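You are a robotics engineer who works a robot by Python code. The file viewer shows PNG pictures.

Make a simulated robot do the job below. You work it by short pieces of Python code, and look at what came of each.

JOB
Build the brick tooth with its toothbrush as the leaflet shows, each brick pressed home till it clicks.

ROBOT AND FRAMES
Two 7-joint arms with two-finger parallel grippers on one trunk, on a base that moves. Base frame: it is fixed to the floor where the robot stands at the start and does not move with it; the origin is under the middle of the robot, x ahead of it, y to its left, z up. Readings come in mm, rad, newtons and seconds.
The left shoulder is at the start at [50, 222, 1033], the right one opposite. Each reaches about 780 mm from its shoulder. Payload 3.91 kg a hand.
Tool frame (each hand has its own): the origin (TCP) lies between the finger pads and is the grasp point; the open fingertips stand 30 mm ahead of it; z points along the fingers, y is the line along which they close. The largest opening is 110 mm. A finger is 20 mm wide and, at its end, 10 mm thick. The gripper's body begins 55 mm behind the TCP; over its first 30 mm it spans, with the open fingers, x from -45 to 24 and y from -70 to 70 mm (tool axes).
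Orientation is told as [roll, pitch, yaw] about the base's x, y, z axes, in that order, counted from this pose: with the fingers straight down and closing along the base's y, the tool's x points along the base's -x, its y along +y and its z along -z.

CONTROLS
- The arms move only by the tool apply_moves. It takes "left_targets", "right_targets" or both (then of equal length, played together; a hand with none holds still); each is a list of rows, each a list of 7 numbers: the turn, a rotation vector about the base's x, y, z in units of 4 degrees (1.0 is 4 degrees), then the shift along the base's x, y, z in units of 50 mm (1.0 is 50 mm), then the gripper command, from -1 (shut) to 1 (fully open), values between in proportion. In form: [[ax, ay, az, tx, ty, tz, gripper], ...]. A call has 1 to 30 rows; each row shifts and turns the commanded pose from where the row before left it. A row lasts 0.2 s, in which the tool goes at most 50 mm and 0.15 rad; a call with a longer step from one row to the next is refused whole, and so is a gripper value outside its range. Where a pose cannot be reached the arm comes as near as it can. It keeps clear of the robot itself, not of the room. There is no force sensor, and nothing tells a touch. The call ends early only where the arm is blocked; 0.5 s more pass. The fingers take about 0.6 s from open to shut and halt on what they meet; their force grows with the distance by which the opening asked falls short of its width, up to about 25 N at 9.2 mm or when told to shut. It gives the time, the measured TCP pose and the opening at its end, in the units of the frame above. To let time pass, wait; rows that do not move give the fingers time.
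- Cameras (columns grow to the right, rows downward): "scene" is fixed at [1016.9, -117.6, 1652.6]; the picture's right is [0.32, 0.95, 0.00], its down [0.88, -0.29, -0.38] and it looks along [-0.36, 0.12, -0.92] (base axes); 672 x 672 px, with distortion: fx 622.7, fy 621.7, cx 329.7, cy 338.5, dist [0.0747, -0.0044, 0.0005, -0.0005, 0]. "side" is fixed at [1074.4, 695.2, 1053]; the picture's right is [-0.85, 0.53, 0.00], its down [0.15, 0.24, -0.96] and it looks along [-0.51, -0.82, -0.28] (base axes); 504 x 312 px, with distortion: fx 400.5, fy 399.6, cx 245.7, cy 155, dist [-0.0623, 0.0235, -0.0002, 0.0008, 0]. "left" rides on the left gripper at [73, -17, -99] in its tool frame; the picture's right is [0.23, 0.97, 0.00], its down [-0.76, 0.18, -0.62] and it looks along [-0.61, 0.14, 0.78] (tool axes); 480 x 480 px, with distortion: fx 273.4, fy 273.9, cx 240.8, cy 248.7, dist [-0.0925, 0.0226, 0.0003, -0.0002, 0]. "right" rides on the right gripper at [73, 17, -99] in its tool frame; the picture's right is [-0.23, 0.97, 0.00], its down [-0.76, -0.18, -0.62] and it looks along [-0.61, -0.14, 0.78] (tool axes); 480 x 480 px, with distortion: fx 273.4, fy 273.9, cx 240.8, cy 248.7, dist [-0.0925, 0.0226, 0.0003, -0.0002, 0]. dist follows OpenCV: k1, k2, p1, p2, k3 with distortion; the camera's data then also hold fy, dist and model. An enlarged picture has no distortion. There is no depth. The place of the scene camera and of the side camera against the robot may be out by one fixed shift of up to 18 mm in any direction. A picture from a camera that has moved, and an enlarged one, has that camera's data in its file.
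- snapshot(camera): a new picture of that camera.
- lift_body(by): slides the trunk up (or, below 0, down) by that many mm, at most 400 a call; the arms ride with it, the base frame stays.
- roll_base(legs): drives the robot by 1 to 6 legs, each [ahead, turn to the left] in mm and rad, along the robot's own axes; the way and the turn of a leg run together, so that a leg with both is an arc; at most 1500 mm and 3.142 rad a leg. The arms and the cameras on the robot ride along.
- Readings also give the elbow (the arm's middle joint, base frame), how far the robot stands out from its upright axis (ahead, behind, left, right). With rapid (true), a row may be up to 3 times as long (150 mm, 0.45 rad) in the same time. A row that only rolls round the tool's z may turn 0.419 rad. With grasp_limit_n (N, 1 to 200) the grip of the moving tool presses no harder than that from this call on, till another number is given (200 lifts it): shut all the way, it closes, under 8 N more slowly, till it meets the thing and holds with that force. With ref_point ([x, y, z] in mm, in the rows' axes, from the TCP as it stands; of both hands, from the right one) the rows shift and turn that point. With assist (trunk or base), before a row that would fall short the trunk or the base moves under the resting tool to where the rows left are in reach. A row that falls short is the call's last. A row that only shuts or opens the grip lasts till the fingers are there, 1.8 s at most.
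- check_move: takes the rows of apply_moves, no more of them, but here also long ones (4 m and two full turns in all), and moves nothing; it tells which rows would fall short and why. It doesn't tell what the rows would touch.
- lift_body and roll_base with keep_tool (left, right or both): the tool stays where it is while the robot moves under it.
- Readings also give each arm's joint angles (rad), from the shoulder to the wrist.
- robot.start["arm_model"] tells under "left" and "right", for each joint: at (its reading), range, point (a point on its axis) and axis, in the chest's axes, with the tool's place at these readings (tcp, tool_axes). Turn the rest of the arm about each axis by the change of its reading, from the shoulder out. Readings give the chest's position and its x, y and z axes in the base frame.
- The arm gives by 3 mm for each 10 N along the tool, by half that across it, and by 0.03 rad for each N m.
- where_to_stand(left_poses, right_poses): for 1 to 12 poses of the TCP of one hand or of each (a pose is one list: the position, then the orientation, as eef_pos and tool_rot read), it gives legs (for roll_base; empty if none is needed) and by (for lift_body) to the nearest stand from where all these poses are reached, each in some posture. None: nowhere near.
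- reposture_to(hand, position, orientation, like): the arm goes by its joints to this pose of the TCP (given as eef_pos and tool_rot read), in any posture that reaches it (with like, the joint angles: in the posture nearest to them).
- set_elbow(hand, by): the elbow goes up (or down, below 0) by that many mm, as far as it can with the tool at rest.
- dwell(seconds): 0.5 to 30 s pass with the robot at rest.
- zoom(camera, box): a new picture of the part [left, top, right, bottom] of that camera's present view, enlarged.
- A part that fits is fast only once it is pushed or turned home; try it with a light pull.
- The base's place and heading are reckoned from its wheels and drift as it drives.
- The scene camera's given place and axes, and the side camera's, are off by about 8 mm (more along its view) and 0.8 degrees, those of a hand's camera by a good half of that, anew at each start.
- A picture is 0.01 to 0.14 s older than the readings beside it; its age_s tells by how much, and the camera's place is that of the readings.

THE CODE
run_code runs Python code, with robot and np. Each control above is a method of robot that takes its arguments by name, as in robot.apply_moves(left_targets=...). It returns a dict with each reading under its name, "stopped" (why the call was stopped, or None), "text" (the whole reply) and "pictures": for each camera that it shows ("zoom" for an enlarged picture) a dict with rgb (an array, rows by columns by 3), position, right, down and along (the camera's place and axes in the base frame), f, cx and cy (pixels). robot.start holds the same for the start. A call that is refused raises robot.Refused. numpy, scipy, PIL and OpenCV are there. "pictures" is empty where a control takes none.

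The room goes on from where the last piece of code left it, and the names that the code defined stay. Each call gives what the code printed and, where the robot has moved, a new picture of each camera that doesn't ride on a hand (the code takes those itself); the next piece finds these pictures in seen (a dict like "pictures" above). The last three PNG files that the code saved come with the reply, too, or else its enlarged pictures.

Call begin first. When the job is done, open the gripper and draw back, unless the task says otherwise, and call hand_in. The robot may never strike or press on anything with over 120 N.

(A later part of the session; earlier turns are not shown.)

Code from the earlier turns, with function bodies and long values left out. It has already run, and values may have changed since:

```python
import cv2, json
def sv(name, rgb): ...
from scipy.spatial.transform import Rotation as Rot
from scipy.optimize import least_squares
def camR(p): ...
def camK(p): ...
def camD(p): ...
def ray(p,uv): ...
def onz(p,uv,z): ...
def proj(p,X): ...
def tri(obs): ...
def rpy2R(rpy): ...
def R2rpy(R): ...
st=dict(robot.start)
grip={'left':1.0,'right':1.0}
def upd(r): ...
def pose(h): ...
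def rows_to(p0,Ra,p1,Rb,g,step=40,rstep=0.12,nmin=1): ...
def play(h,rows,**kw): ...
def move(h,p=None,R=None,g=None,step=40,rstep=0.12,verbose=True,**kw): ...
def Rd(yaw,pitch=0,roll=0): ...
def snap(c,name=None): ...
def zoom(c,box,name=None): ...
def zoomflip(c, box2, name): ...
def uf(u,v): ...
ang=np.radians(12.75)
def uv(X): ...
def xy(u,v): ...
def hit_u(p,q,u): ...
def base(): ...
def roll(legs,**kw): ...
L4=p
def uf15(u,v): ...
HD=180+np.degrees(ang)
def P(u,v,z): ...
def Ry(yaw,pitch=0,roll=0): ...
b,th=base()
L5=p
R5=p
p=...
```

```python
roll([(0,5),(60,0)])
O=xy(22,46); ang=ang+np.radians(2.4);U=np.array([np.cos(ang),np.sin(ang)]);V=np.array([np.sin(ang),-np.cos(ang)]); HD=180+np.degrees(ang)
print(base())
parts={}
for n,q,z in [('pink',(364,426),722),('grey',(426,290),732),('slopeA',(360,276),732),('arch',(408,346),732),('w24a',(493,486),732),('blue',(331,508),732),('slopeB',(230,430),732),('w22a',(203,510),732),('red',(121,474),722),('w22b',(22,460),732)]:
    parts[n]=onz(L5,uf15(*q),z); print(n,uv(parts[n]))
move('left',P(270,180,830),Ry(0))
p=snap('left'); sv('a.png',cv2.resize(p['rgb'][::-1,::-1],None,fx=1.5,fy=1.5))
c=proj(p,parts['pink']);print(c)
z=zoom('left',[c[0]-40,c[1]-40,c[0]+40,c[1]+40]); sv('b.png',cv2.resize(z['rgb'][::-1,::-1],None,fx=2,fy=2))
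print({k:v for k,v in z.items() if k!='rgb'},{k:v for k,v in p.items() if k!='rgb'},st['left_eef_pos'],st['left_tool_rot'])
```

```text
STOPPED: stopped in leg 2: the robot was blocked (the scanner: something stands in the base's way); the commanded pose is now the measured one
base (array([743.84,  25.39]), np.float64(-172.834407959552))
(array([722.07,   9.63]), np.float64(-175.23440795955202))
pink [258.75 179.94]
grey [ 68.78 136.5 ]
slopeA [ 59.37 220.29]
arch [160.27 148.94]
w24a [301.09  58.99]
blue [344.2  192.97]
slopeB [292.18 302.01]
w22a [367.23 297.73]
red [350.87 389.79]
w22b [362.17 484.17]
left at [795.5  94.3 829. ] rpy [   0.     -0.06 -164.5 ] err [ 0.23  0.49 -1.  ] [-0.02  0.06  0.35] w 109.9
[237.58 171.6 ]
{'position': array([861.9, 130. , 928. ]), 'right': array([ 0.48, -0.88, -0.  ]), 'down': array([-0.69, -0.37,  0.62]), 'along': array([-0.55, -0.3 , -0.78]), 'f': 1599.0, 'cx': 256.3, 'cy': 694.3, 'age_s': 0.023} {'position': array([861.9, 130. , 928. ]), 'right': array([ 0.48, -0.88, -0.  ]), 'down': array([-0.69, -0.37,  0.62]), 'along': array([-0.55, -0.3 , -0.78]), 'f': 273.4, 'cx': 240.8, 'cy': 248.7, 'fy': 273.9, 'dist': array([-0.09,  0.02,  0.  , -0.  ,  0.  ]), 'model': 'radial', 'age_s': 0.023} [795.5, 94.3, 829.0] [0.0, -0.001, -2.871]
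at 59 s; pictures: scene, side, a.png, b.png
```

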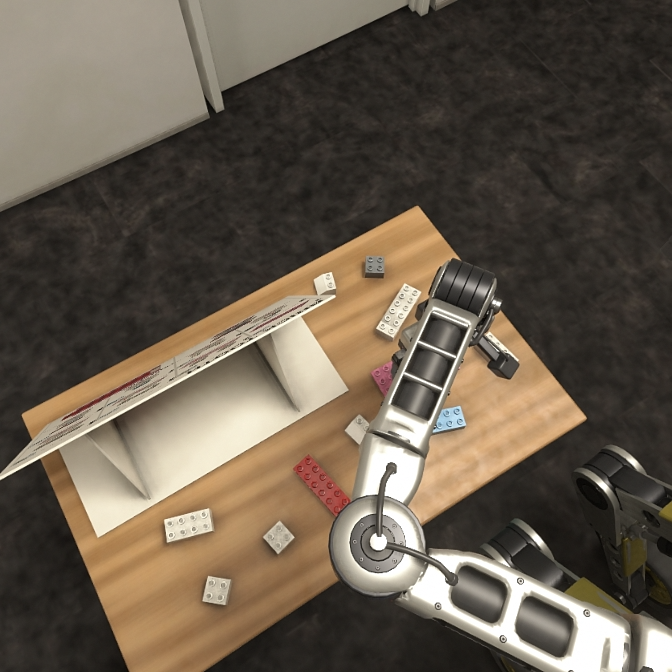

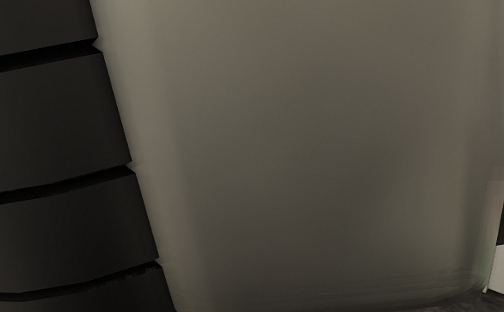

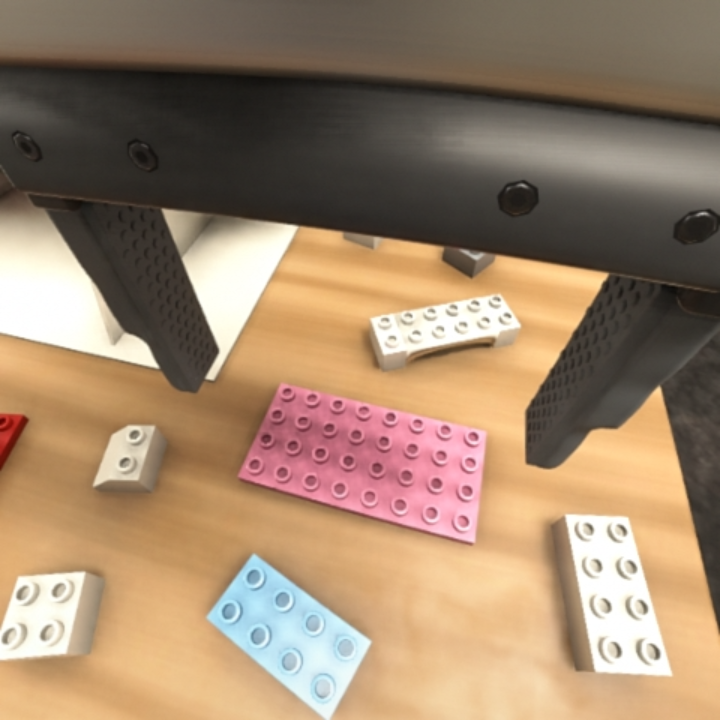

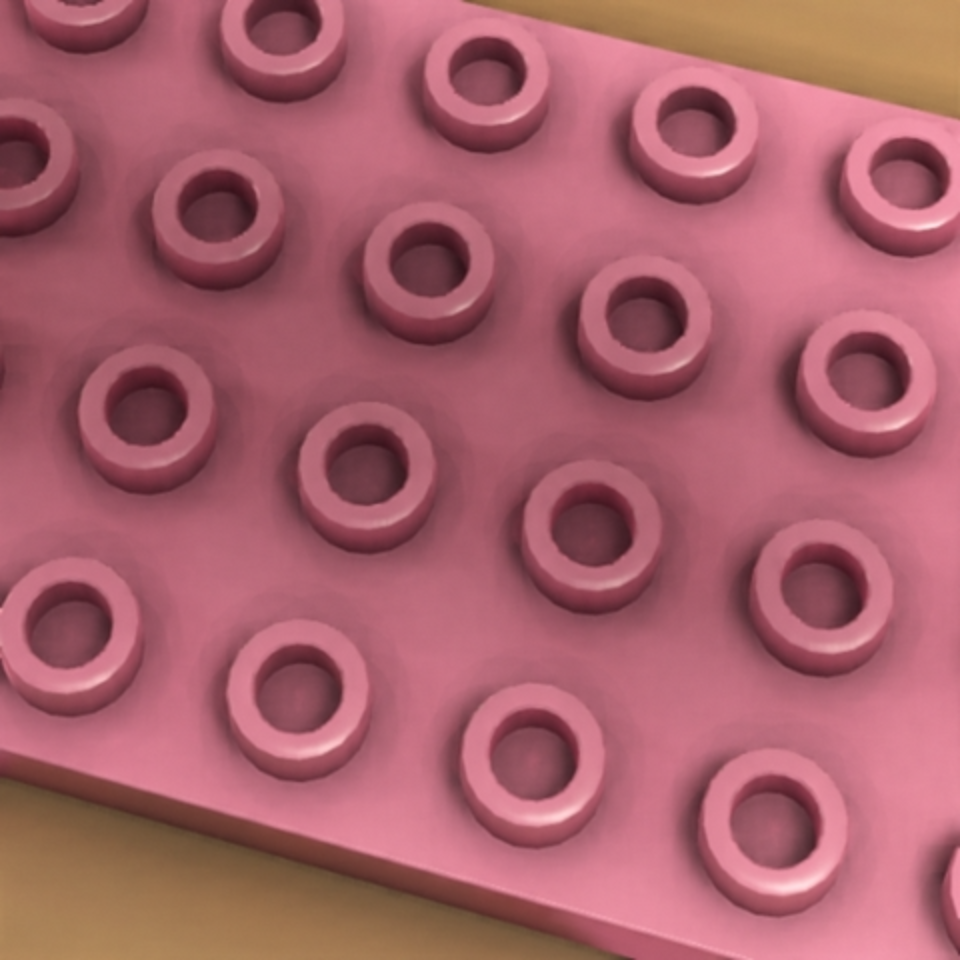

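```python
from scipy.ndimage import map_coordinates, gaussian_filter
PITCH=16.0
def T4(R,p): T=np.eye(4);T[:3,:3]=R;T[:3,3]=p;return T
def Tz(x,y,z,yaw): return T4(Rot.from_euler('z',yaw,degrees=True).as_matrix(),[x,y,z])
def ap(T,X): return np.asarray(X,float)@T[:3,:3].T+T[:3,3]
def v2T(v): return T4(Rot.from_rotvec(v[3:6]).as_matrix(),v[:3])
def Tcam(p): return T4(camR(p),np.array(p['position'],float))
def withT(p,T):
    q=dict(p);q['position']=T[:3,3];q['right']=T[:3,0];q['down']=T[:3,1];q['along']=T[:3,2];return q
def grid(nx,ny): return np.array([[(i-(nx-1)/2)*PITCH,(j-(ny-1)/2)*PITCH,0] for i in range(nx) for j in range(ny)])
def gray(p):
    if '_g' not in p: p['_g']=np.log(8+p['rgb'].astype(float).mean(2))
    return p['_g']
def samp(p,X):
    sh=X.shape[:-1];q=proj(p,X.reshape(-1,3)).reshape(-1,2)
    return map_coordinates(gray(p),[q[:,1],q[:,0]],order=1,cval=np.nan).reshape(sh)
def rect(p,T,hx,hy,s=4):
    xs=np.arange(-hx,hx+1e-6,1/s);ys=np.arange(-hy,hy+1e-6,1/s)
    G=np.stack(np.meshgrid(xs,ys[::-1]),-1);X=ap(T,np.dstack([G,np.zeros(G.shape[:2])]).reshape(-1,3))
    q=proj(p,X).reshape(G.shape).astype(np.float32)
    return cv2.remap(np.ascontiguousarray(p['rgb']),q[...,0],q[...,1],cv2.INTER_CUBIC)
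RIN=2.85
def ringmap(p,T,hx,hy,s=4):
    im=rect(p,T,hx,hy,s).astype(np.float32).mean(2); ok=im>0; g=np.log(8+im)
    k=np.arange(-5*s,5*s+1)/s;r=np.hypot(*np.meshgrid(k,k))
    a=((r>RIN+.25)&(r<RIN+1.2))*1.;b=((r<RIN-.25)&(r>RIN-1.2))*1.
    m=cv2.filter2D(g,-1,(a/a.sum()-b/b.sum()).astype(np.float32))
    m[cv2.erode(ok.astype(np.uint8),np.ones((8*s+1,8*s+1),np.uint8))==0]=0
    return m
def coarse(p,T,studs,dr=8,dyaw=8,s=4):
    hx=np.abs(studs[:,0]).max()+dr+14;hy=np.abs(studs[:,1]).max()+dr+6+np.abs(studs[:,0]).max()*np.sin(np.radians(dyaw))
    hx,hy=np.ceil(hx),np.ceil(hy)
    m=np.clip(gaussian_filter(ringmap(p,T,hx,hy,s),1.5),-.05,.25);best=(-9,)
    d=np.arange(-dr,dr+.01,.25);DX,DY=np.meshgrid(d,d)
    for a in np.arange(-dyaw,dyaw+.01,.5):
        Q=ap(Tz(0,0,0,a),studs)
        sc=sum(map_coordinates(m,[(hy-q[1]-DY)*s,(hx+q[0]+DX)*s],order=1) for q in Q)/len(Q)
        i=np.unravel_index(sc.argmax(),sc.shape)
        if sc[i]>best[0]: best=(sc[i],DX[i],DY[i],a)
    return T@Tz(best[1],best[2],0,best[3]),best
TH=np.linspace(0,2*np.pi,48,endpoint=False);CS=np.c_[np.cos(TH),np.sin(TH)]
def finestud(p,T,c,w0=1.0):
    c=np.array(c[:2],float);r=RIN
    for w in(w0,.6,.45):
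        rs=np.arange(r-w-.3,r+w+.301,.05)
        X=c+CS[:,None,:]*rs[None,:,None]
        g=samp(p,ap(T,np.dstack([X,np.zeros(X.shape[:2])])))
        if np.isnan(g).any(): return None
        d=gaussian_filter(g,(0,2.5),order=(0,1),mode='nearest')[:,6:-6]/.05
        i=d.argmax(1);mag=d.max(1);e=c+CS*rs[6:-6][i][:,None]
        wt=np.clip(mag/np.median(np.abs(mag)+1e-6),0,1.2)*((i>0)&(i<d.shape[1]-1))
        if (wt>.3).sum()<24: return None
        s=least_squares(lambda v:(np.linalg.norm(e-v[:2],axis=1)-v[2])*wt,[*c,r],loss='soft_l1',f_scale=.05)
        c=s.x[:2];r=s.x[2]
        if not 2.2<r<3.5: return None
    res=np.abs(np.linalg.norm(e-c,axis=1)-r)
    return c,r,float(np.mean((res<.15)&(wt>.2))),float(np.median(mag))
def detect(p,T,studs,q=.7,w0=1.0):
    out=[]
    for k,s in enumerate(studs):
        f=finestud(p,T,s,w0)
        if f and f[2]>q and f[3]>.05: out.append((k,proj(p,ap(T,[*f[0],0])),f))
    return out
def zoombox(c,p,X,marg=6):
    q=proj(p,X);lo=q.min(0)-marg;hi=q.max(0)+marg;ce=(lo+hi)/2;h=min(max((hi-lo).max()/2,40),239)
    ce=np.clip(ce,h,480-h)
    return zoom(c,[ce[0]-h,ce[1]-h,ce[0]+h,ce[1]+h])
def box(nx,ny,m=4): return np.array([[sx*(nx*8+m),sy*(ny*8+m),z] for sx in(-1,1) for sy in(-1,1) for z in (0,)])
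e=onz(p,[uf15(255,466),uf15(463,521)],724);yaw=np.degrees(np.arctan2(*(e[1]-e[0])[1::-1]));print(yaw,np.linalg.norm(e[1]-e[0])/7)
c=onz(p,[uf15(255,466),uf15(463,521),uf15(287,393),uf15(473,436)],724).mean(0)
Tp=Tz(*c,yaw)
z=zoombox('left',p,ap(Tp,box(8,4)))
Tp,b=coarse(z,Tp,grid(8,4),5,3);print(b)
dd=detect(z,Tp,grid(8,4))
for k,q,f in dd: print(k,f[0]-grid(8,4)[k,:2],round(f[1],2),round(f[2],2),round(f[3],2))
sv('a.png',rect(z,Tp,72,40,6))
```

```text
103.56282483970851 15.463648509638773
(np.float32(0.22098735), np.float64(-0.25), np.float64(0.75), np.float64(-0.5))
4 [1.1  0.17] 2.85 0.98 1.12
5 [ 1.08 -0.3 ] 2.8 0.9 1.19
6 [ 1.06 -0.76] 2.84 1.0 1.14
8 [0.62 0.2 ] 2.86 0.94 1.15
9 [ 0.59 -0.23] 2.83 0.98 1.13
10 [ 0.61 -0.73] 2.81 0.98 1.12
12 [0.14 0.2 ] 2.87 1.0 1.22
13 [ 0.18 -0.26] 2.83 0.98 1.17
14 [ 0.13 -0.72] 2.83 0.94 1.18
15 [ 0.11 -1.23] 2.8 0.98 1.09
16 [-0.34  0.25] 2.88 0.98 1.14
17 [-0.36 -0.17] 2.86 0.98 1.07
18 [-0.37 -0.75] 2.83 1.0 1.18
19 [-0.36 -1.19] 2.8 1.0 1.21
20 [-0.81  0.24] 2.86 1.0 1.15
21 [-0.83 -0.19] 2.84 1.0 1.15
22 [-0.82 -0.71] 2.84 0.98 1.21
25 [-1.29 -0.18] 2.85 0.98 1.26
at 59 s; pictures: a.png
```

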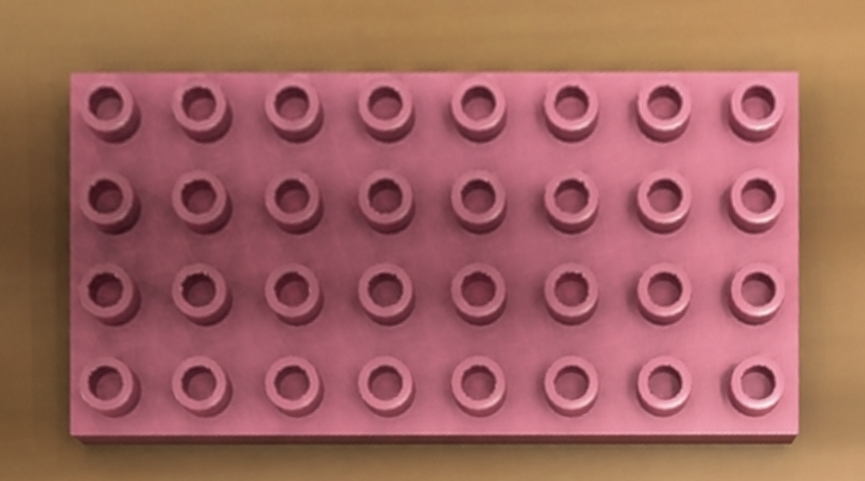

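```python
def fitpose(p,T,studs,dd,free=(0,1,2,5)):
    ks=[d[0] for d in dd];Q=np.array([d[1] for d in dd]);free=list(free)
    def mk(x): v=np.zeros(6);v[free]=x;return T@v2T(v)
    s=least_squares(lambda x:(proj(p,ap(mk(x),studs[ks])).reshape(-1,2)-Q).ravel(),np.zeros(len(free)),loss='soft_l1',f_scale=.5,x_scale=np.array([1,1,1,.01,.01,.01])[free])
    return mk(s.x),float(np.sqrt(np.mean(s.fun**2)))
def locate(p,T,studs,dr=6,dyaw=5,free=(0,1,2,5),it=3):
    if dr: T,b=coarse(p,T,studs,dr,dyaw)
    for i in range(it):
        dd=detect(p,T,studs)
        if len(dd)<2: return T,dd,99
        T,rms=fitpose(p,T,studs,dd,free)
    return T,dd,rms
def desc(T): return np.r_[T[:3,3],np.degrees(Rot.from_matrix(T[:3,:3]).as_euler('xyz'))]
G84=grid(8,4)
Tp,dd,rms=locate(z,Tp,G84,0);print(desc(Tp),len(dd),rms)
cal={'left':[],'right':[]}
def calview(h):
    p=snap(h);z=zoombox(h,p,ap(Tp,box(8,4)))
    T,dd,rms=locate(z,Tp,G84,7,3,free=range(6))
    print('   ',desc(T),len(dd),round(rms,2))
    if len(dd)>=12 and rms<.6: cal[h].append(({k:v for k,v in z.items() if k not in('rgb','_g')},dd,np.array(st[h+'_joint angles'])))
    return z
calview('left')
pc=Tp[:3,3].copy()
def viewpose(R,off): return pc-R@np.array(off,float)
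for yw,pi,ro,off in [(0,0,0,(-30,8,65)),(-25,0,0,(-10,5,90)),(0,-20,0,(-40,8,85)),(0,15,0,(0,5,90)),(30,0,0,(-30,8,70)),(60,0,0,(-20,8,80)),(90,0,0,(-20,8,65)),(90,0,0,(-40,8,110))]:
    R=Ry(yw,pi,ro);t=viewpose(R,off)
    move('left',t,R); print(uv(t),uv(st['left_elbow']),st['left_elbow'][2],st['left_joint angles'])
    z=calview('left')
sv('a.png',z['rgb'])
```

```text
[776.33  88.66 717.77   0.     0.   103.11] 32 0.06630395494310387
    [776.34  88.69 717.85  -0.05  -0.08 103.08] 32 0.06
left at [804.6 103.7 783.1] rpy [   0.     -0.11 -165.13] err [ 1.41 -0.53  0.33] [-0.03  0.11 -0.28] w 109.9
[280.37 172.02] [446.55 406.21] 1003.9 [1.47, 0.599, -1.623, 1.702, -1.67, 1.473, -2.122]
    [777.    88.22 717.66  -0.12  -0.15 103.06] 32 0.07
left at [785.9  92.9 808.8] rpy [ -0.17   0.23 170.  ] err [-1.13  1.02  1.03] [ 0.13 -0.26 -0.15] w 109.9
[261.55 179.71] [443.49 402.59] 1015.0 [1.517, 0.576, -1.599, 1.607, -1.616, 1.518, -2.63]
    [777.56  86.18 718.38  -0.11   0.06 103.12] 32 0.06
left at [836.4 113.8 783.4] rpy [   0.17  -20.05 -164.9 ] err [-2.18 -0.01 -0.56] [-0.17  0.01  0.01] w 109.9
[317.03 172.02] [476.96 439.31] 999.5 [1.454, 0.75, -1.684, 2.117, -2.091, 1.368, -1.789]
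    [778.74  88.89 716.4   -0.05  -0.1  103.11] 32 0.05
left at [754.   86.8 803.4] rpy [  -0.23   15.13 -164.9 ] err [ 1.47 -0.6  -1.3 ] [ 0.25 -0.06  0.01] w 109.9
[227.08 175.02] [413.18 344.65] 1006.4 [1.497, 0.36, -1.59, 1.133, -1.443, 1.705, -2.447]
    [774.98  87.57 717.78   0.08  -0.03 103.09] 32 0.07
left at [791.7 115.5 789.1] rpy [   0.4    -0.11 -134.76] err [-0.11 -0.07  1.33] [-0.36 -0.2   0.09] w 109.9
[272.35 158.09] [437.03 390.48] 1003.9 [1.492, 0.538, -1.623, 1.648, -1.649, 1.491, -1.585]
    [774.73  90.13 718.13   0.04  -0.08 103.05] 32 0.09
left at [771.6 110.6 796.4] rpy [  -0.06    0.   -104.56] err [-2.12  0.55 -1.37] [0.01 0.06 0.29] w 109.9
[253.44 158.7 ] [434.94 382.14] 1006.6 [1.491, 0.51, -1.593, 1.557, -1.639, 1.508, -1.122]
    [773.22  89.27 718.12   0.06   0.04 103.03] 32 0.07
left at [765.  106.2 783.6] rpy [  0.11   0.   -74.89] err [1.62 0.32 0.83] [ 0.03 -0.11 -0.04] w 109.9
[242.37 160.02] [431.07 378.81] 1002.3 [1.496, 0.49, -1.627, 1.506, -1.63, 1.477, -0.639]
    [771.63  89.54 718.92   0.17   0.07 103.18] 32 0.06
left at [758.7 124.3 827.1] rpy [  0.11   0.   -75.  ] err [ 0.55 -0.88 -0.67] [ 0.03 -0.11 -0.15] w 109.9
[242.37 140.02] [419.73 369.42] 1023.8 [1.564, 0.443, -1.597, 1.497, -1.574, 1.543, -0.607]
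    [770.96  89.3  718.81   0.08   0.02 103.1 ] 32 0.06
at 69 s; pictures: scene, side, a.png
```

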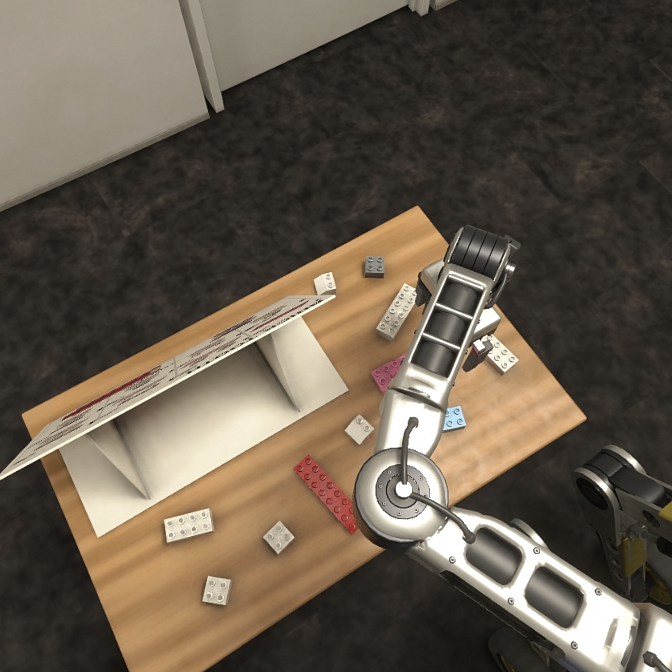

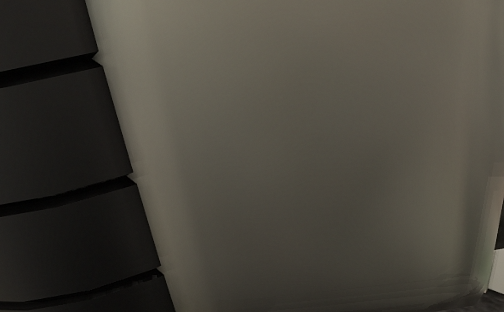

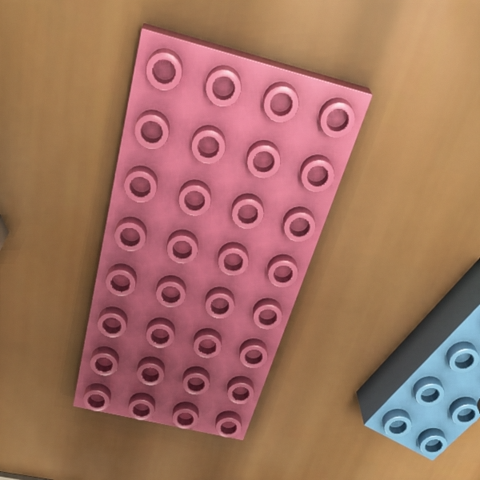

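```python
for yw,pi,ro,off in [(90,-18,0,(-30,8,85)),(90,0,18,(-30,8,85)),(90,0,-15,(-30,8,85)),(90,12,0,(-20,8,85)),(130,0,0,(-20,8,70)),(170,0,0,(-20,8,70)),(100,0,0,(-10,8,60)),(80,0,0,(-30,0,55))]:
    R=Ry(yw,pi,ro);t=viewpose(R,off)
    move('left',t,R)
    z=calview('left')
def solvecal(h,fixT=None,scale=False,verbose=True):
    views=cal[h];Ts=[]
    for z,dd,q in views:
        T,_=fitpose(z,Tp,G84,dd,range(6));Ts.append(np.linalg.inv(Tcam(z))@T)   # plate in camera
    def res(x):
        E=v2T(x[:6]);Tw=Tp@v2T(x[6:12]);s=1+(x[12] if scale else 0);out=[]
        for (z,dd,q),Tc in zip(views,Ts):
            Tc=Tc.copy();Tc[:3,3]*=s
            Dv=np.linalg.inv(Tw)@Tcam(z)@E@Tc
            out+=list(Dv[:3,3]/.25)+list(Rot.from_matrix(Dv[:3,:3]).as_rotvec()/.001)
        return np.array(out)
    s=least_squares(res,np.zeros(13 if scale else 12))
    cov=np.linalg.inv(s.jac.T@s.jac)*np.mean(s.fun**2)
    if verbose:
        print('E',s.x[:3],np.degrees(s.x[3:6]),'sd',np.sqrt(np.diag(cov))[[0,1,2,6,7,8]],'plate',desc(Tp@v2T(s.x[6:12])),s.x[12:]*100)
        print((s.fun.reshape(-1,6)*[.25,.25,.25,.057,.057,.057]).std(0))
    return v2T(s.x[:6]),Tp@v2T(s.x[6:12]),s
solvecal('left',scale=True)
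E,Tw,s=solvecal('left'); print(s.fun.reshape(-1,6)*[.25,.25,.25,.057,.057,.057])
```

```text
left at [753.  141.1 789.4] rpy [ -0.46 -18.05 -75.  ] err [-1.28  1.63  0.07] [-0.16  0.41 -0.29] w 109.9
    [770.36  91.07 717.41   0.04   0.04 103.02] 32 0.06
left at [737.  108.4 796.3] rpy [ 18.22   0.46 -75.  ] err [ 1.21 -0.37  0.17] [ 0.5  -0.09 -0.15] w 109.9
    [769.17  89.82 717.41   0.09  -0.14 103.09] 32 0.04
left at [783.2 120.6 801.8] rpy [-15.13  -0.06 -74.54] err [ 0.94 -0.75 -0.14] [-0.09  0.11  0.31] w 109.9
    [773.34  90.02 717.89   0.14   0.1  103.11] 32 0.07
left at [768.   88.4 805.1] rpy [  0.17  11.92 -74.89] err [-0.11  0.    0.03] [-0.04 -0.18 -0.07] w 109.9
    [770.72  87.04 719.82   0.33   0.22 103.08] 32 0.06
left at [755.   93.4 787.1] rpy [  0.11   0.06 -34.55] err [-0.34 -0.13 -0.67] [ 0.13 -0.02  0.3 ] w 109.9
    [769.72  86.58 717.76   0.24   0.08 103.05] 32 0.07
left at [758.   79.9 788.7] rpy [0.06 0.   5.27] err [0.88 1.   0.93] [0.06 0.01 0.12] w 109.9
    [769.91  84.75 718.86   0.21   0.07 103.13] 32 0.07
left at [763.3  94.8 778.4] rpy [ -0.23  -0.11 -65.03] err [-1.53  0.48  0.63] [-0.2   0.16 -0.18] w 109.9
    [770.75  89.92 719.85   0.11  -0.   103.08] 32 0.08
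left at [774.7 116.7 771.6] rpy [ -0.4   -0.11 -84.91] err [ 1.07 -1.84 -1.17] [-0.15  0.39 -0.06] w 109.9
    [772.22  89.21 718.37   0.12   0.01 103.12] 32 0.08
E [-0.33 -2.09  9.56] [-0.09  0.23 -0.14] sd [0.27 0.5  1.32 0.13 0.13 0.6 ] plate [773.43  86.09 710.98   0.03   0.07 103.34] [-0.71]
[0.5  0.36 0.65 0.06 0.08 0.04]
E [-0.33 -1.72  8.02] [-0.09  0.23 -0.14] sd [0.28 0.4  0.47 0.13 0.13 0.59] plate [773.42  86.06 711.15   0.03   0.07 103.34] []
[0.5  0.35 0.66 0.06 0.08 0.04]
[[ 0.42  0.3  -0.51 -0.02 -0.04 -0.  ]
 [-0.11 -0.31 -0.66 -0.09 -0.11 -0.03]
 [-0.51 -0.17  0.01 -0.04  0.07  0.03]
 [-0.02  0.09 -0.21 -0.02 -0.15  0.05]
 [-0.11 -0.2  -1.33  0.1   0.08 -0.03]
 [ 0.53  0.24 -0.18  0.   -0.02 -0.04]
 [-0.72  0.08 -0.23 -0.05  0.08 -0.05]
 [ 0.1  -0.42  0.56  0.02  0.05  0.09]
 [-0.02  0.12  0.48 -0.07  0.01  0.01]
 [-0.17  0.41  0.57 -0.03  0.03 -0.05]
 [ 1.04 -0.34 -0.2  -0.06 -0.07 -0.02]
 [ 0.1  -0.36 -0.54 -0.01  0.02  0.04]
 [-0.57  1.03  0.85  0.13  0.2  -0.04]
 [-0.59  0.07 -0.6   0.08 -0.02 -0.03]
 [ 0.21 -0.14  0.5   0.1  -0.11  0.04]
 [ 0.96 -0.19  1.49 -0.04 -0.03 -0.01]
 [-0.55 -0.21  0.01 -0.01  0.02  0.04]]
at 81 s; pictures: scene, side, 115_zoom.png, 118_zoom.png, 121_zoom.png
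```

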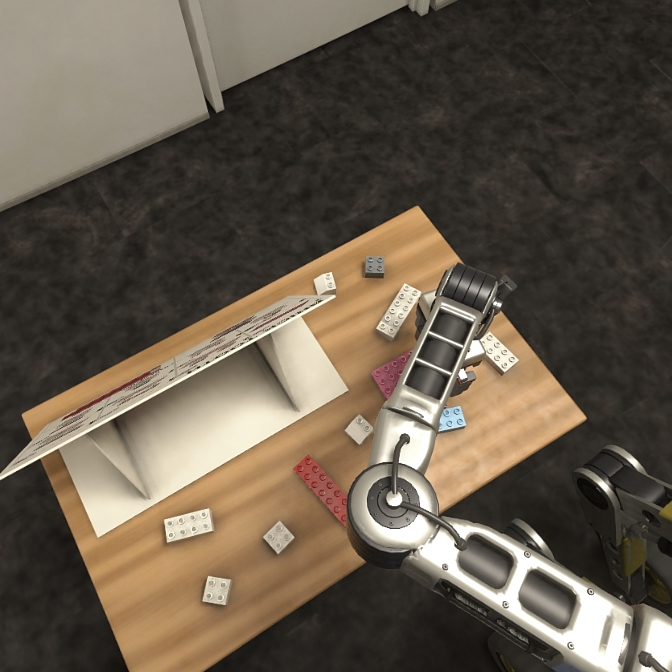

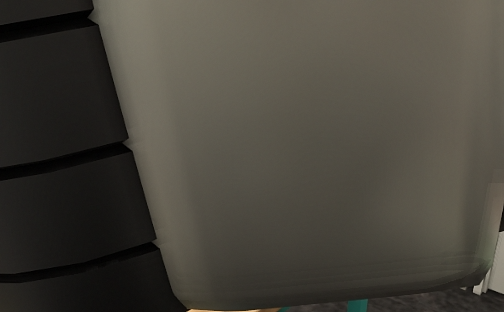

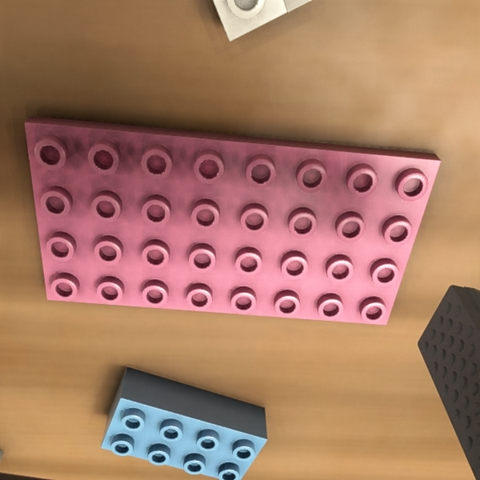

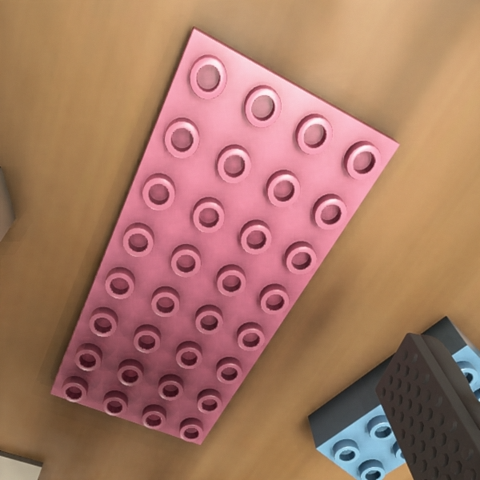

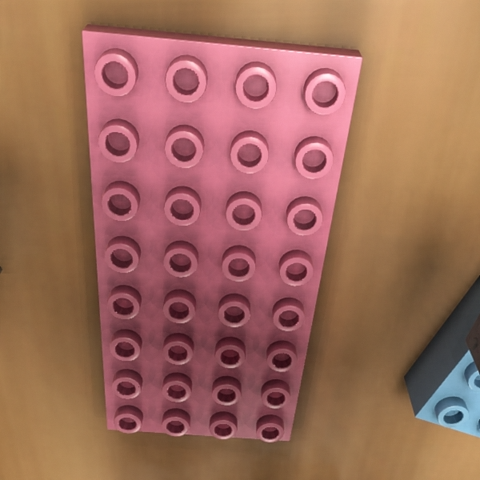

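```python
EC={'left':E,'right':np.eye(4)}; Tp=Tz(*Tw[:3,3],desc(Tw)[5])
Mlog={'left':[],'right':[]}
_snap,_zoom=snap,zoom
def csnap(h):
    p=_snap(h); pt,Rt=pose(h); Mlog[h].append(np.linalg.inv(T4(Rt,pt))@Tcam(p))
    q=withT(p,Tcam(p)@EC[h]); q['nom']=Tcam(p); return q
def czoom(h,p,X,marg=6):
    z=zoombox(h,p,X,marg); q=withT(z,Tcam(z)@EC[h]); q['nom']=Tcam(z); return q
def show(p,name,s=1.5,flip=True):
    im=p['rgb'] if isinstance(p,dict) else p
    sv(name,cv2.resize(np.ascontiguousarray(im[::-1,::-1] if flip else im),None,fx=s,fy=s,interpolation=cv2.INTER_CUBIC))
move('left',P(330,200,840),Ry(30))
move('left',P(385,400,820),Ry(0)); print(uv(st['left_elbow']),st['left_elbow'][2],st['left_joint angles'])
A1=csnap('left'); show(A1,'a.png')
move('left',P(375,540,820),Ry(0)); print(uv(st['left_elbow']),st['left_elbow'][2],st['left_joint angles'])
A2=csnap('left'); show(A2,'b.png')
for M in Mlog['left']: print(M[:3,3],np.degrees(Rot.from_matrix(M[:3,:3]).as_rotvec()))
```

```text
left at [857.6  91.3 839.3] rpy [   0.23   -0.11 -134.87] err [-0.81  1.11 -0.7 ] [-0.24 -0.08 -0.02] w 109.9
left at [964.2 -89.  818.5] rpy [  -0.06    0.4  -164.9 ] err [ 0.43 -0.51 -1.5 ] [ 0.16 -0.37 -0.05] w 109.9
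[643.01 527.37] 1026.9 [1.525, 1.393, -1.606, 2.002, -1.606, 1.508, -2.616]
left at [ 985.6 -202.4  820.3] rpy [   0.52    0.17 -164.44] err [-5.1  23.84  0.3 ] [-0.45 -0.3   0.41] w 109.9
[661.67 531.17] 1033.0 [1.506, 1.464, -1.592, 1.676, -1.595, 1.489, -3.005]
[ 72.27 -17.35 -99.78] [-32.59 -25.85  73.79]
[ 73.24 -16.9  -98.64] [-32.61 -26.02  73.79]
at 87 s; pictures: scene, side, a.png, b.png
```

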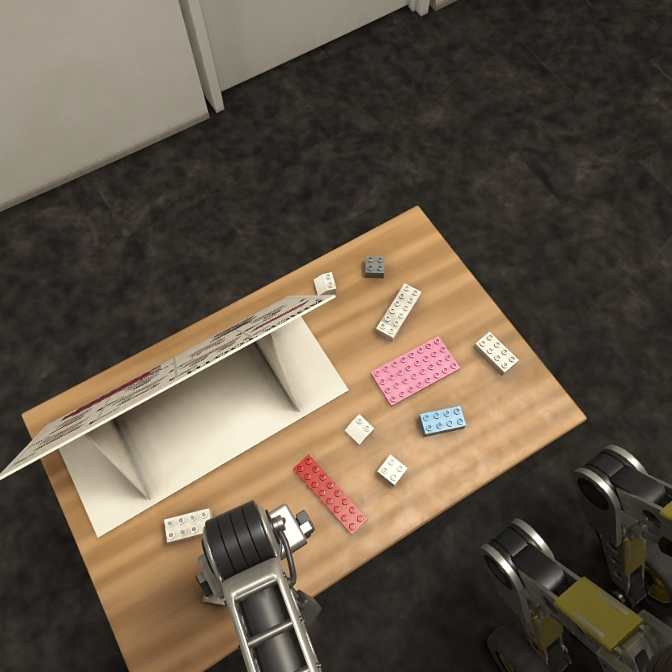

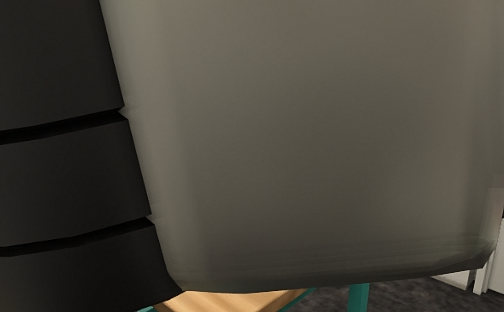

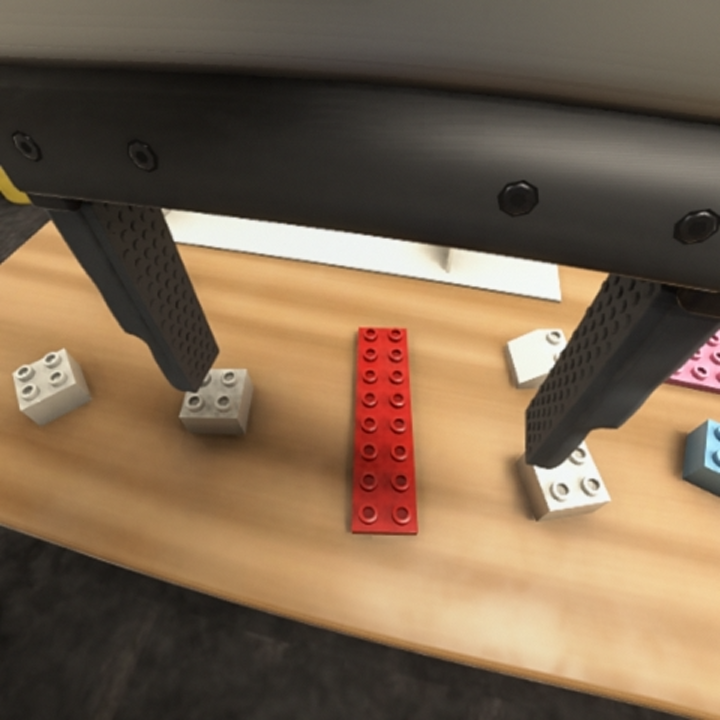

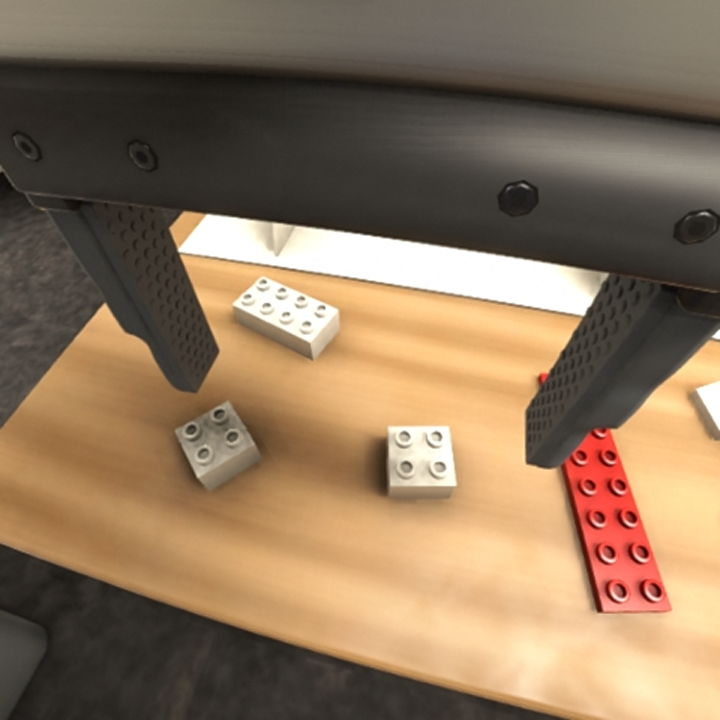

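```python
KEYS=('clock','left_','right_','trunk travel','robot x','stands out','chest ')
def upd(r):
    for k,v in r.items():
        if k!='pictures': st[k]=v
    if r.get('stopped'): print('STOPPED:',r['stopped'])
    for ln in r.get('text','').split('\n'):
        if ln and not ln.startswith(KEYS) and 'joints allow' not in ln: print('  >',ln)
    return r
G22=grid(2,2);G42=grid(4,2);G62=grid(6,2);G82=grid(8,2)
def guess(p,a,b,c,d,z):  # a,b = ends of one long stud row; c,d = the other
    X=onz(p,[uf15(*q) for q in(a,b,c,d)],z);e=X[1]-X[0]+X[3]-X[2]
    return Tz(*X.mean(0),np.degrees(np.arctan2(e[1],e[0])))
HS=3.6;HB=19.2
def overlay(p,items,s=2,flip=True):
    im=cv2.resize(np.ascontiguousarray(p['rgb']),None,fx=s,fy=s,interpolation=cv2.INTER_CUBIC)
    def ln(X,col,closed=True):
        q=(proj(p,X).reshape(-1,2)+.5)*s-.5
        if np.abs(q).max()<1e4: cv2.polylines(im,[np.round(q*16).astype(np.int32)],closed,col,1,cv2.LINE_AA,4)
    for T,nx,ny,h,col in items:
        C=np.array([[1,1],[1,-1],[-1,-1],[-1,1]])*[nx*8-.1,ny*8-.1]
        for zz in(-HS,-HS-h): ln(ap(T,np.c_[C,[zz]*4]),col)
        for c in C: ln(ap(T,[[*c,-HS],[*c,-HS-h]]),col,False)
        for g in grid(nx,ny): ln(ap(T,g+np.c_[CS*RIN,np.zeros(48)]),col)
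    return np.ascontiguousarray(im[::-1,::-1]) if flip else im
TB={}
TB['w22b']=guess(A2,(404,437),(405,467),(435,437),(438,467),724)
TB['w22c']=guess(A2,(191,430),(204,454),(219,414),(233,437),724)
TB['w24b']=guess(A2,(262,284),(320,310),(247,298),(306,326),724)
TB['red']=guess(A1,(370,333),(368,513),(396,334),(401,514),711.2)
for i,(n,G,nx) in enumerate([('w22b',G22,2),('w22c',G22,2),('w24b',G42,4)]):
    z=czoom('left',A2,ap(TB[n],box(nx,2,8)))
    T,dd,rms=locate(z,TB[n],G,3,4); TB[n]=T
    print(n,desc(T),uv(T[:3,3]),len(dd),rms,[round(d[2][2],2) for d in dd])
    sv('abc'[i]+'.png',overlay(z,[(T,nx,2,HB,(255,0,0))]))
```

```text
w22b [ 959.74 -182.68  724.84    0.      0.     28.25] [356.5  489.86] 4 0.02270201514125357 [1.0, 1.0, 0.98, 1.0]
w22c [1002.09 -279.96  724.68    0.      0.     64.9 ] [371.95 594.83] 4 0.046517642396730785 [0.98, 1.0, 1.0, 1.0]
w24b [ 908.17 -301.36  724.78    0.      0.     87.75] [275.71 590.94] 8 0.03153413049845009 [1.0, 0.94, 1.0, 1.0, 1.0, 1.0, 1.0, 0.98]
at 87 s; pictures: a.png, b.png, c.png
```

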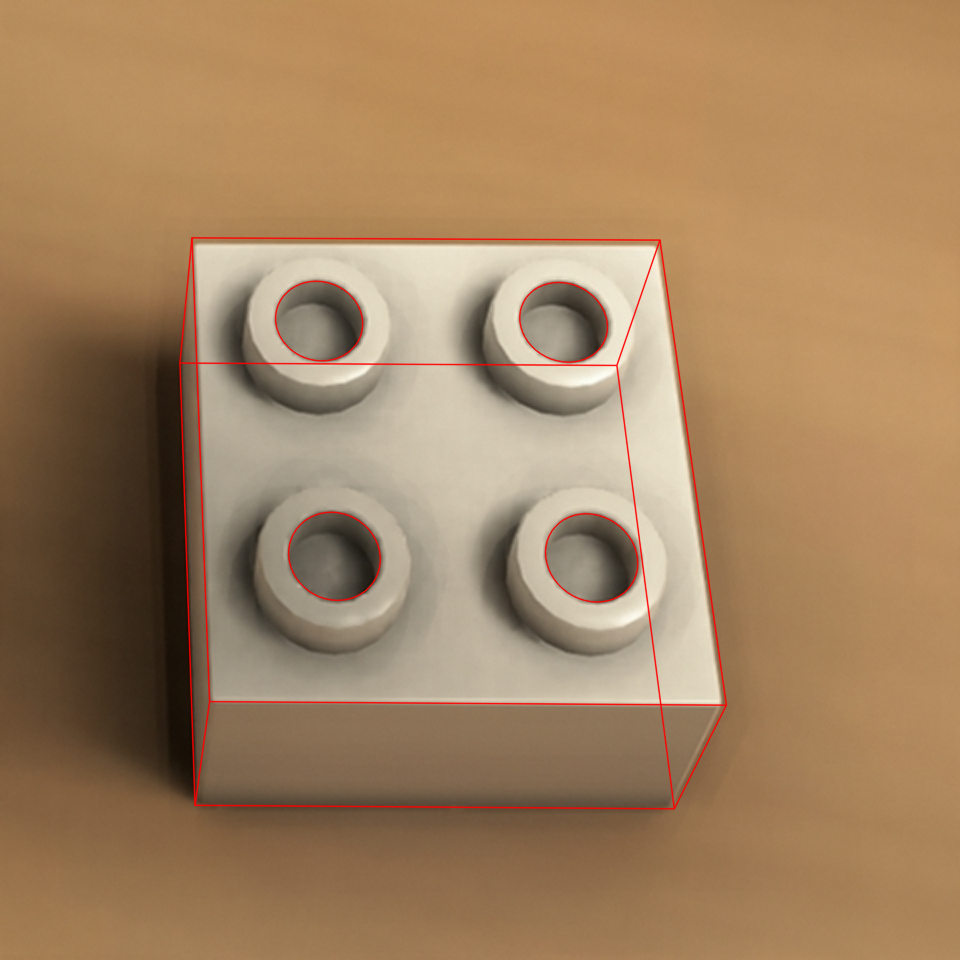

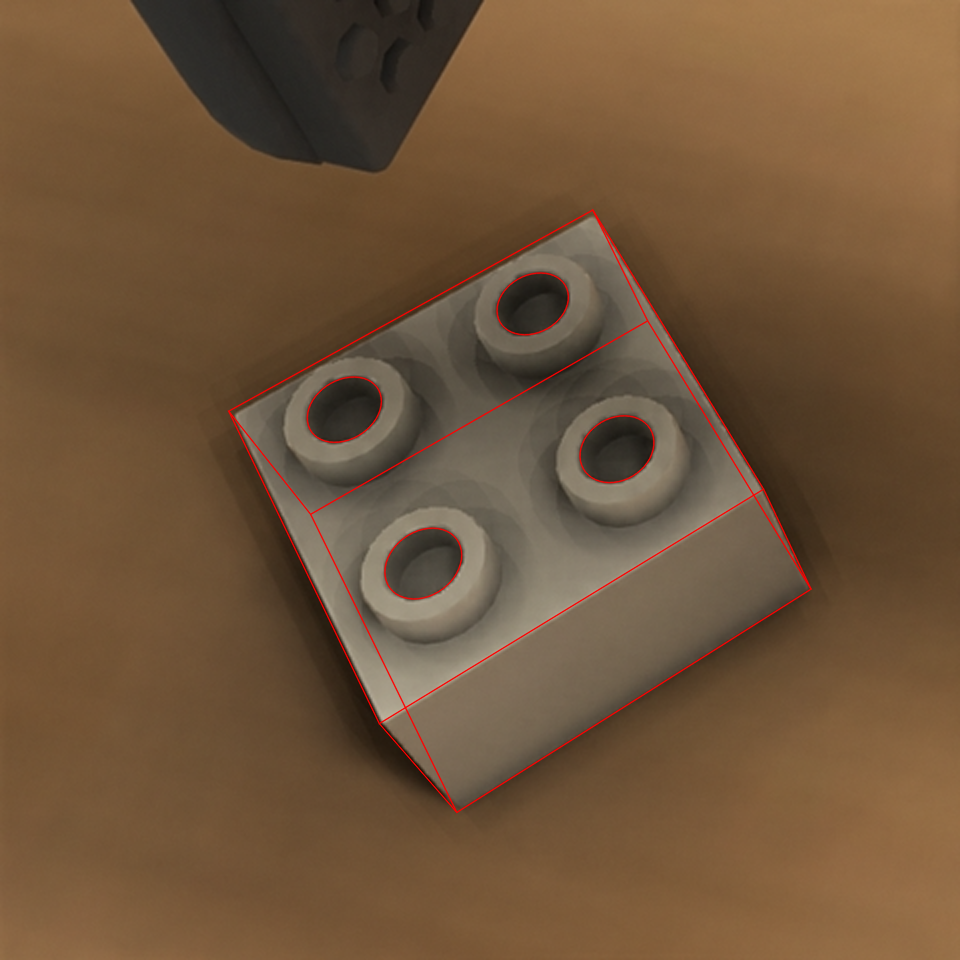

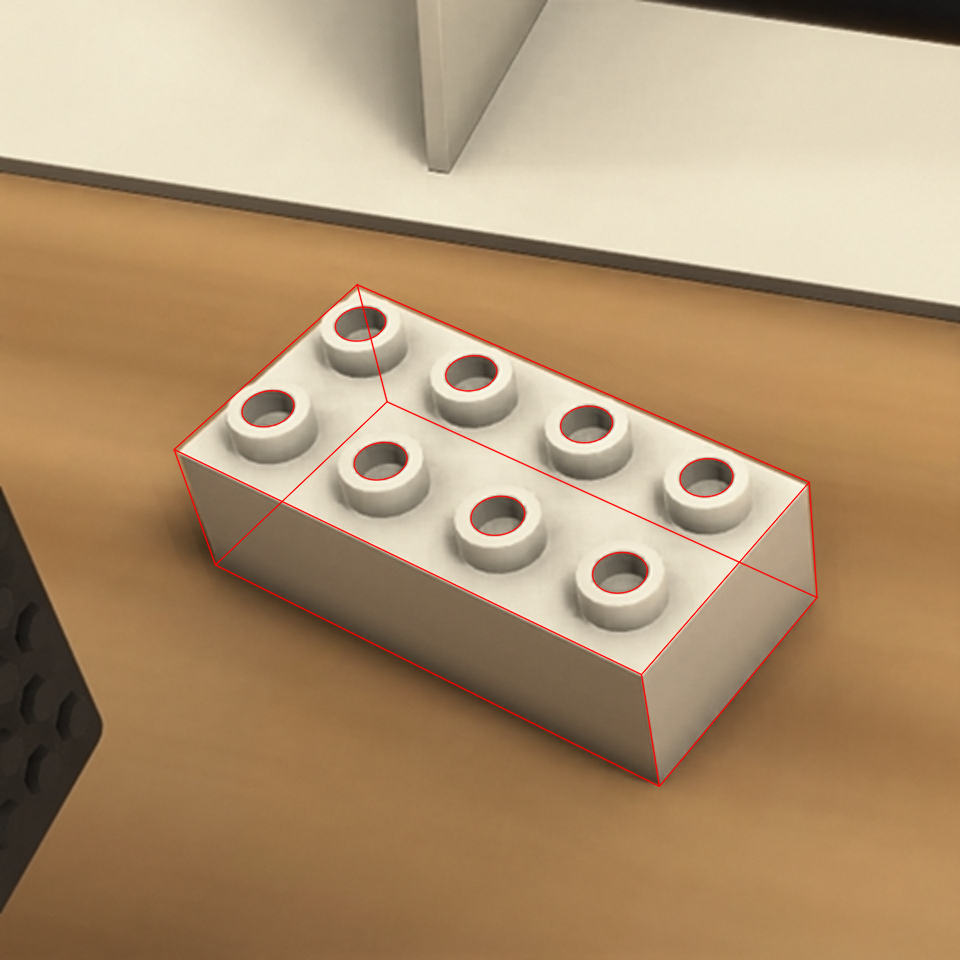

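```python
HS=4.0
FL=np.diag([1.,-1,-1,1])     # brick frame (z up) -> tool-like frame (z down)
def Mnom(h):
    L=Mlog[h];R=Rot.from_matrix([m[:3,:3] for m in L]).mean().as_matrix()
    w=len(L);t=(np.sum([m[:3,3] for m in L],0)+4*np.array([73,-17 if h=='left' else 17,-99]))/(w+4)
    return T4(R,t)
def toolT(h,p):   # tool pose that goes with picture p
    return p['nom']@np.linalg.inv(Mnom(h))
def gcmd(w): return w/55-1
def setgrip(h,w,**kw):
    grip[h]=gcmd(w); r=play(h,[[0,0,0,0,0,0,grip[h]]],**kw); print('width',st[h+'_width']); return r
def rel(h,d,rv=(0,0,0),step=40,rstep=.12,hold=0,**kw):
    n=int(max(1,np.ceil(np.linalg.norm(d)/step),np.ceil(np.linalg.norm(rv)/rstep)))
    rows=[list(map(float,np.r_[np.array(rv)/n/np.radians(4),np.array(d)/n/50,grip[h]]))]*n+[[0,0,0,0,0,0,grip[h]]]*hold
    return play(h,rows,**kw)
def look(h,T,nx,ny=2,studs=None,dr=3,dyaw=3,free=(0,1,2,5),p=None):
    if p is None: p=csnap(h)
    G=grid(nx,ny) if studs is None else studs
    z=czoom(h,p,ap(T,box(nx,ny,3)))
    T2,dd,rms=locate(z,T,G,dr,dyaw,free)
    return T2,z,dd,rms,p
def intool(h,p,T): return FL@np.linalg.inv(toolT(h,p))@T   # x along tool x, z up
T=TB['w22b']@Tz(0,0,0,90); TB['w22b']=T
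grip['left']=gcmd(62)
move('left',T[:3,3]+[0,0,60],(T@FL)[:3,:3])
T,z,dd,rms,p=look('left',T,2); TB['w22b']=T
print(desc(T),len(dd),rms,'in tool',desc(intool('left',p,T)))
show(p,'a.png')
```

```text
left at [ 960.6 -182.4  785.9] rpy [  0.17  -0.11 -61.71] err [0.86 0.28 1.06] [-0.02 -0.21  0.04] w 62.6
[ 959.75 -183.19  724.39    0.      0.    118.37] 4 0.029162244083412614 in tool [ -0.03   0.   -61.55   0.06  -0.09   0.08]
at 91 s; pictures: scene, side, a.png
```

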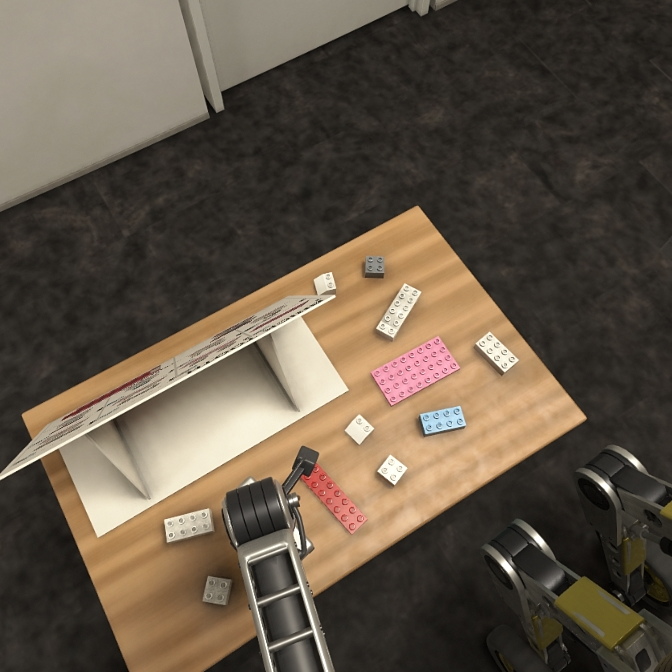

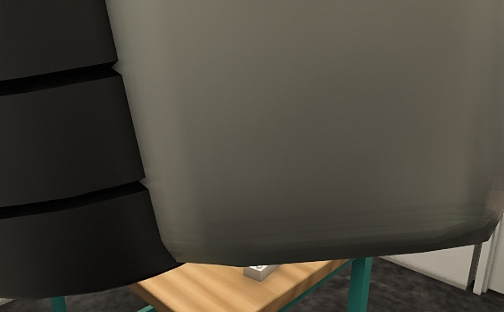

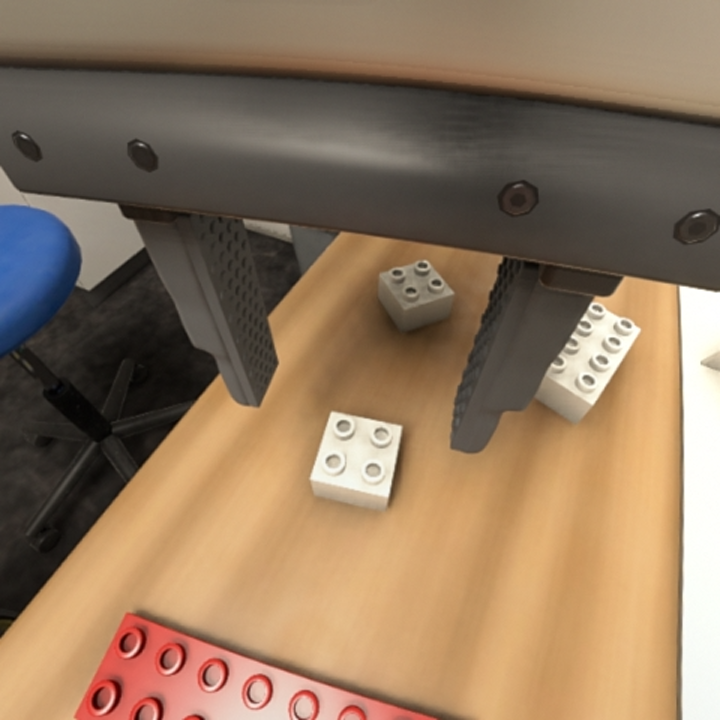

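```python
rel('left',[0,0,-47.5],step=20)
T,z,dd,rms,p=look('left',T,2)
print(desc(T),len(dd),rms,'in tool',desc(intool('left',p,T)),st['left_eef_pos'])
Tt=toolT('left',p);w=st['left_width']/2
z=czoom('left',p,ap(Tt,[[10,s*(w+10),zz] for s in(-1,1) for zz in(0,36)]))
im=overlay(z,[(T,2,2,HB,(255,0,0))],flip=False)
for s in(-1,1):
    q=(proj(z,ap(Tt,[[10,s*w,0],[10,s*w,30],[-10,s*w,30],[-10,s*w,0]]))+.5)*2-.5
    cv2.polylines(im,[np.round(q).astype(np.int32)],False,(0,255,0),1,cv2.LINE_AA)
show(im,'a.png',1)
```

```text
[ 960.02 -182.2   725.37    0.      0.    118.39] 4 0.05269865948727052 in tool [  0.87  -0.31 -14.68   0.21  -0.08   0.14] [960.4, -184.0, 739.2]
at 92 s; pictures: scene, side, a.png
```

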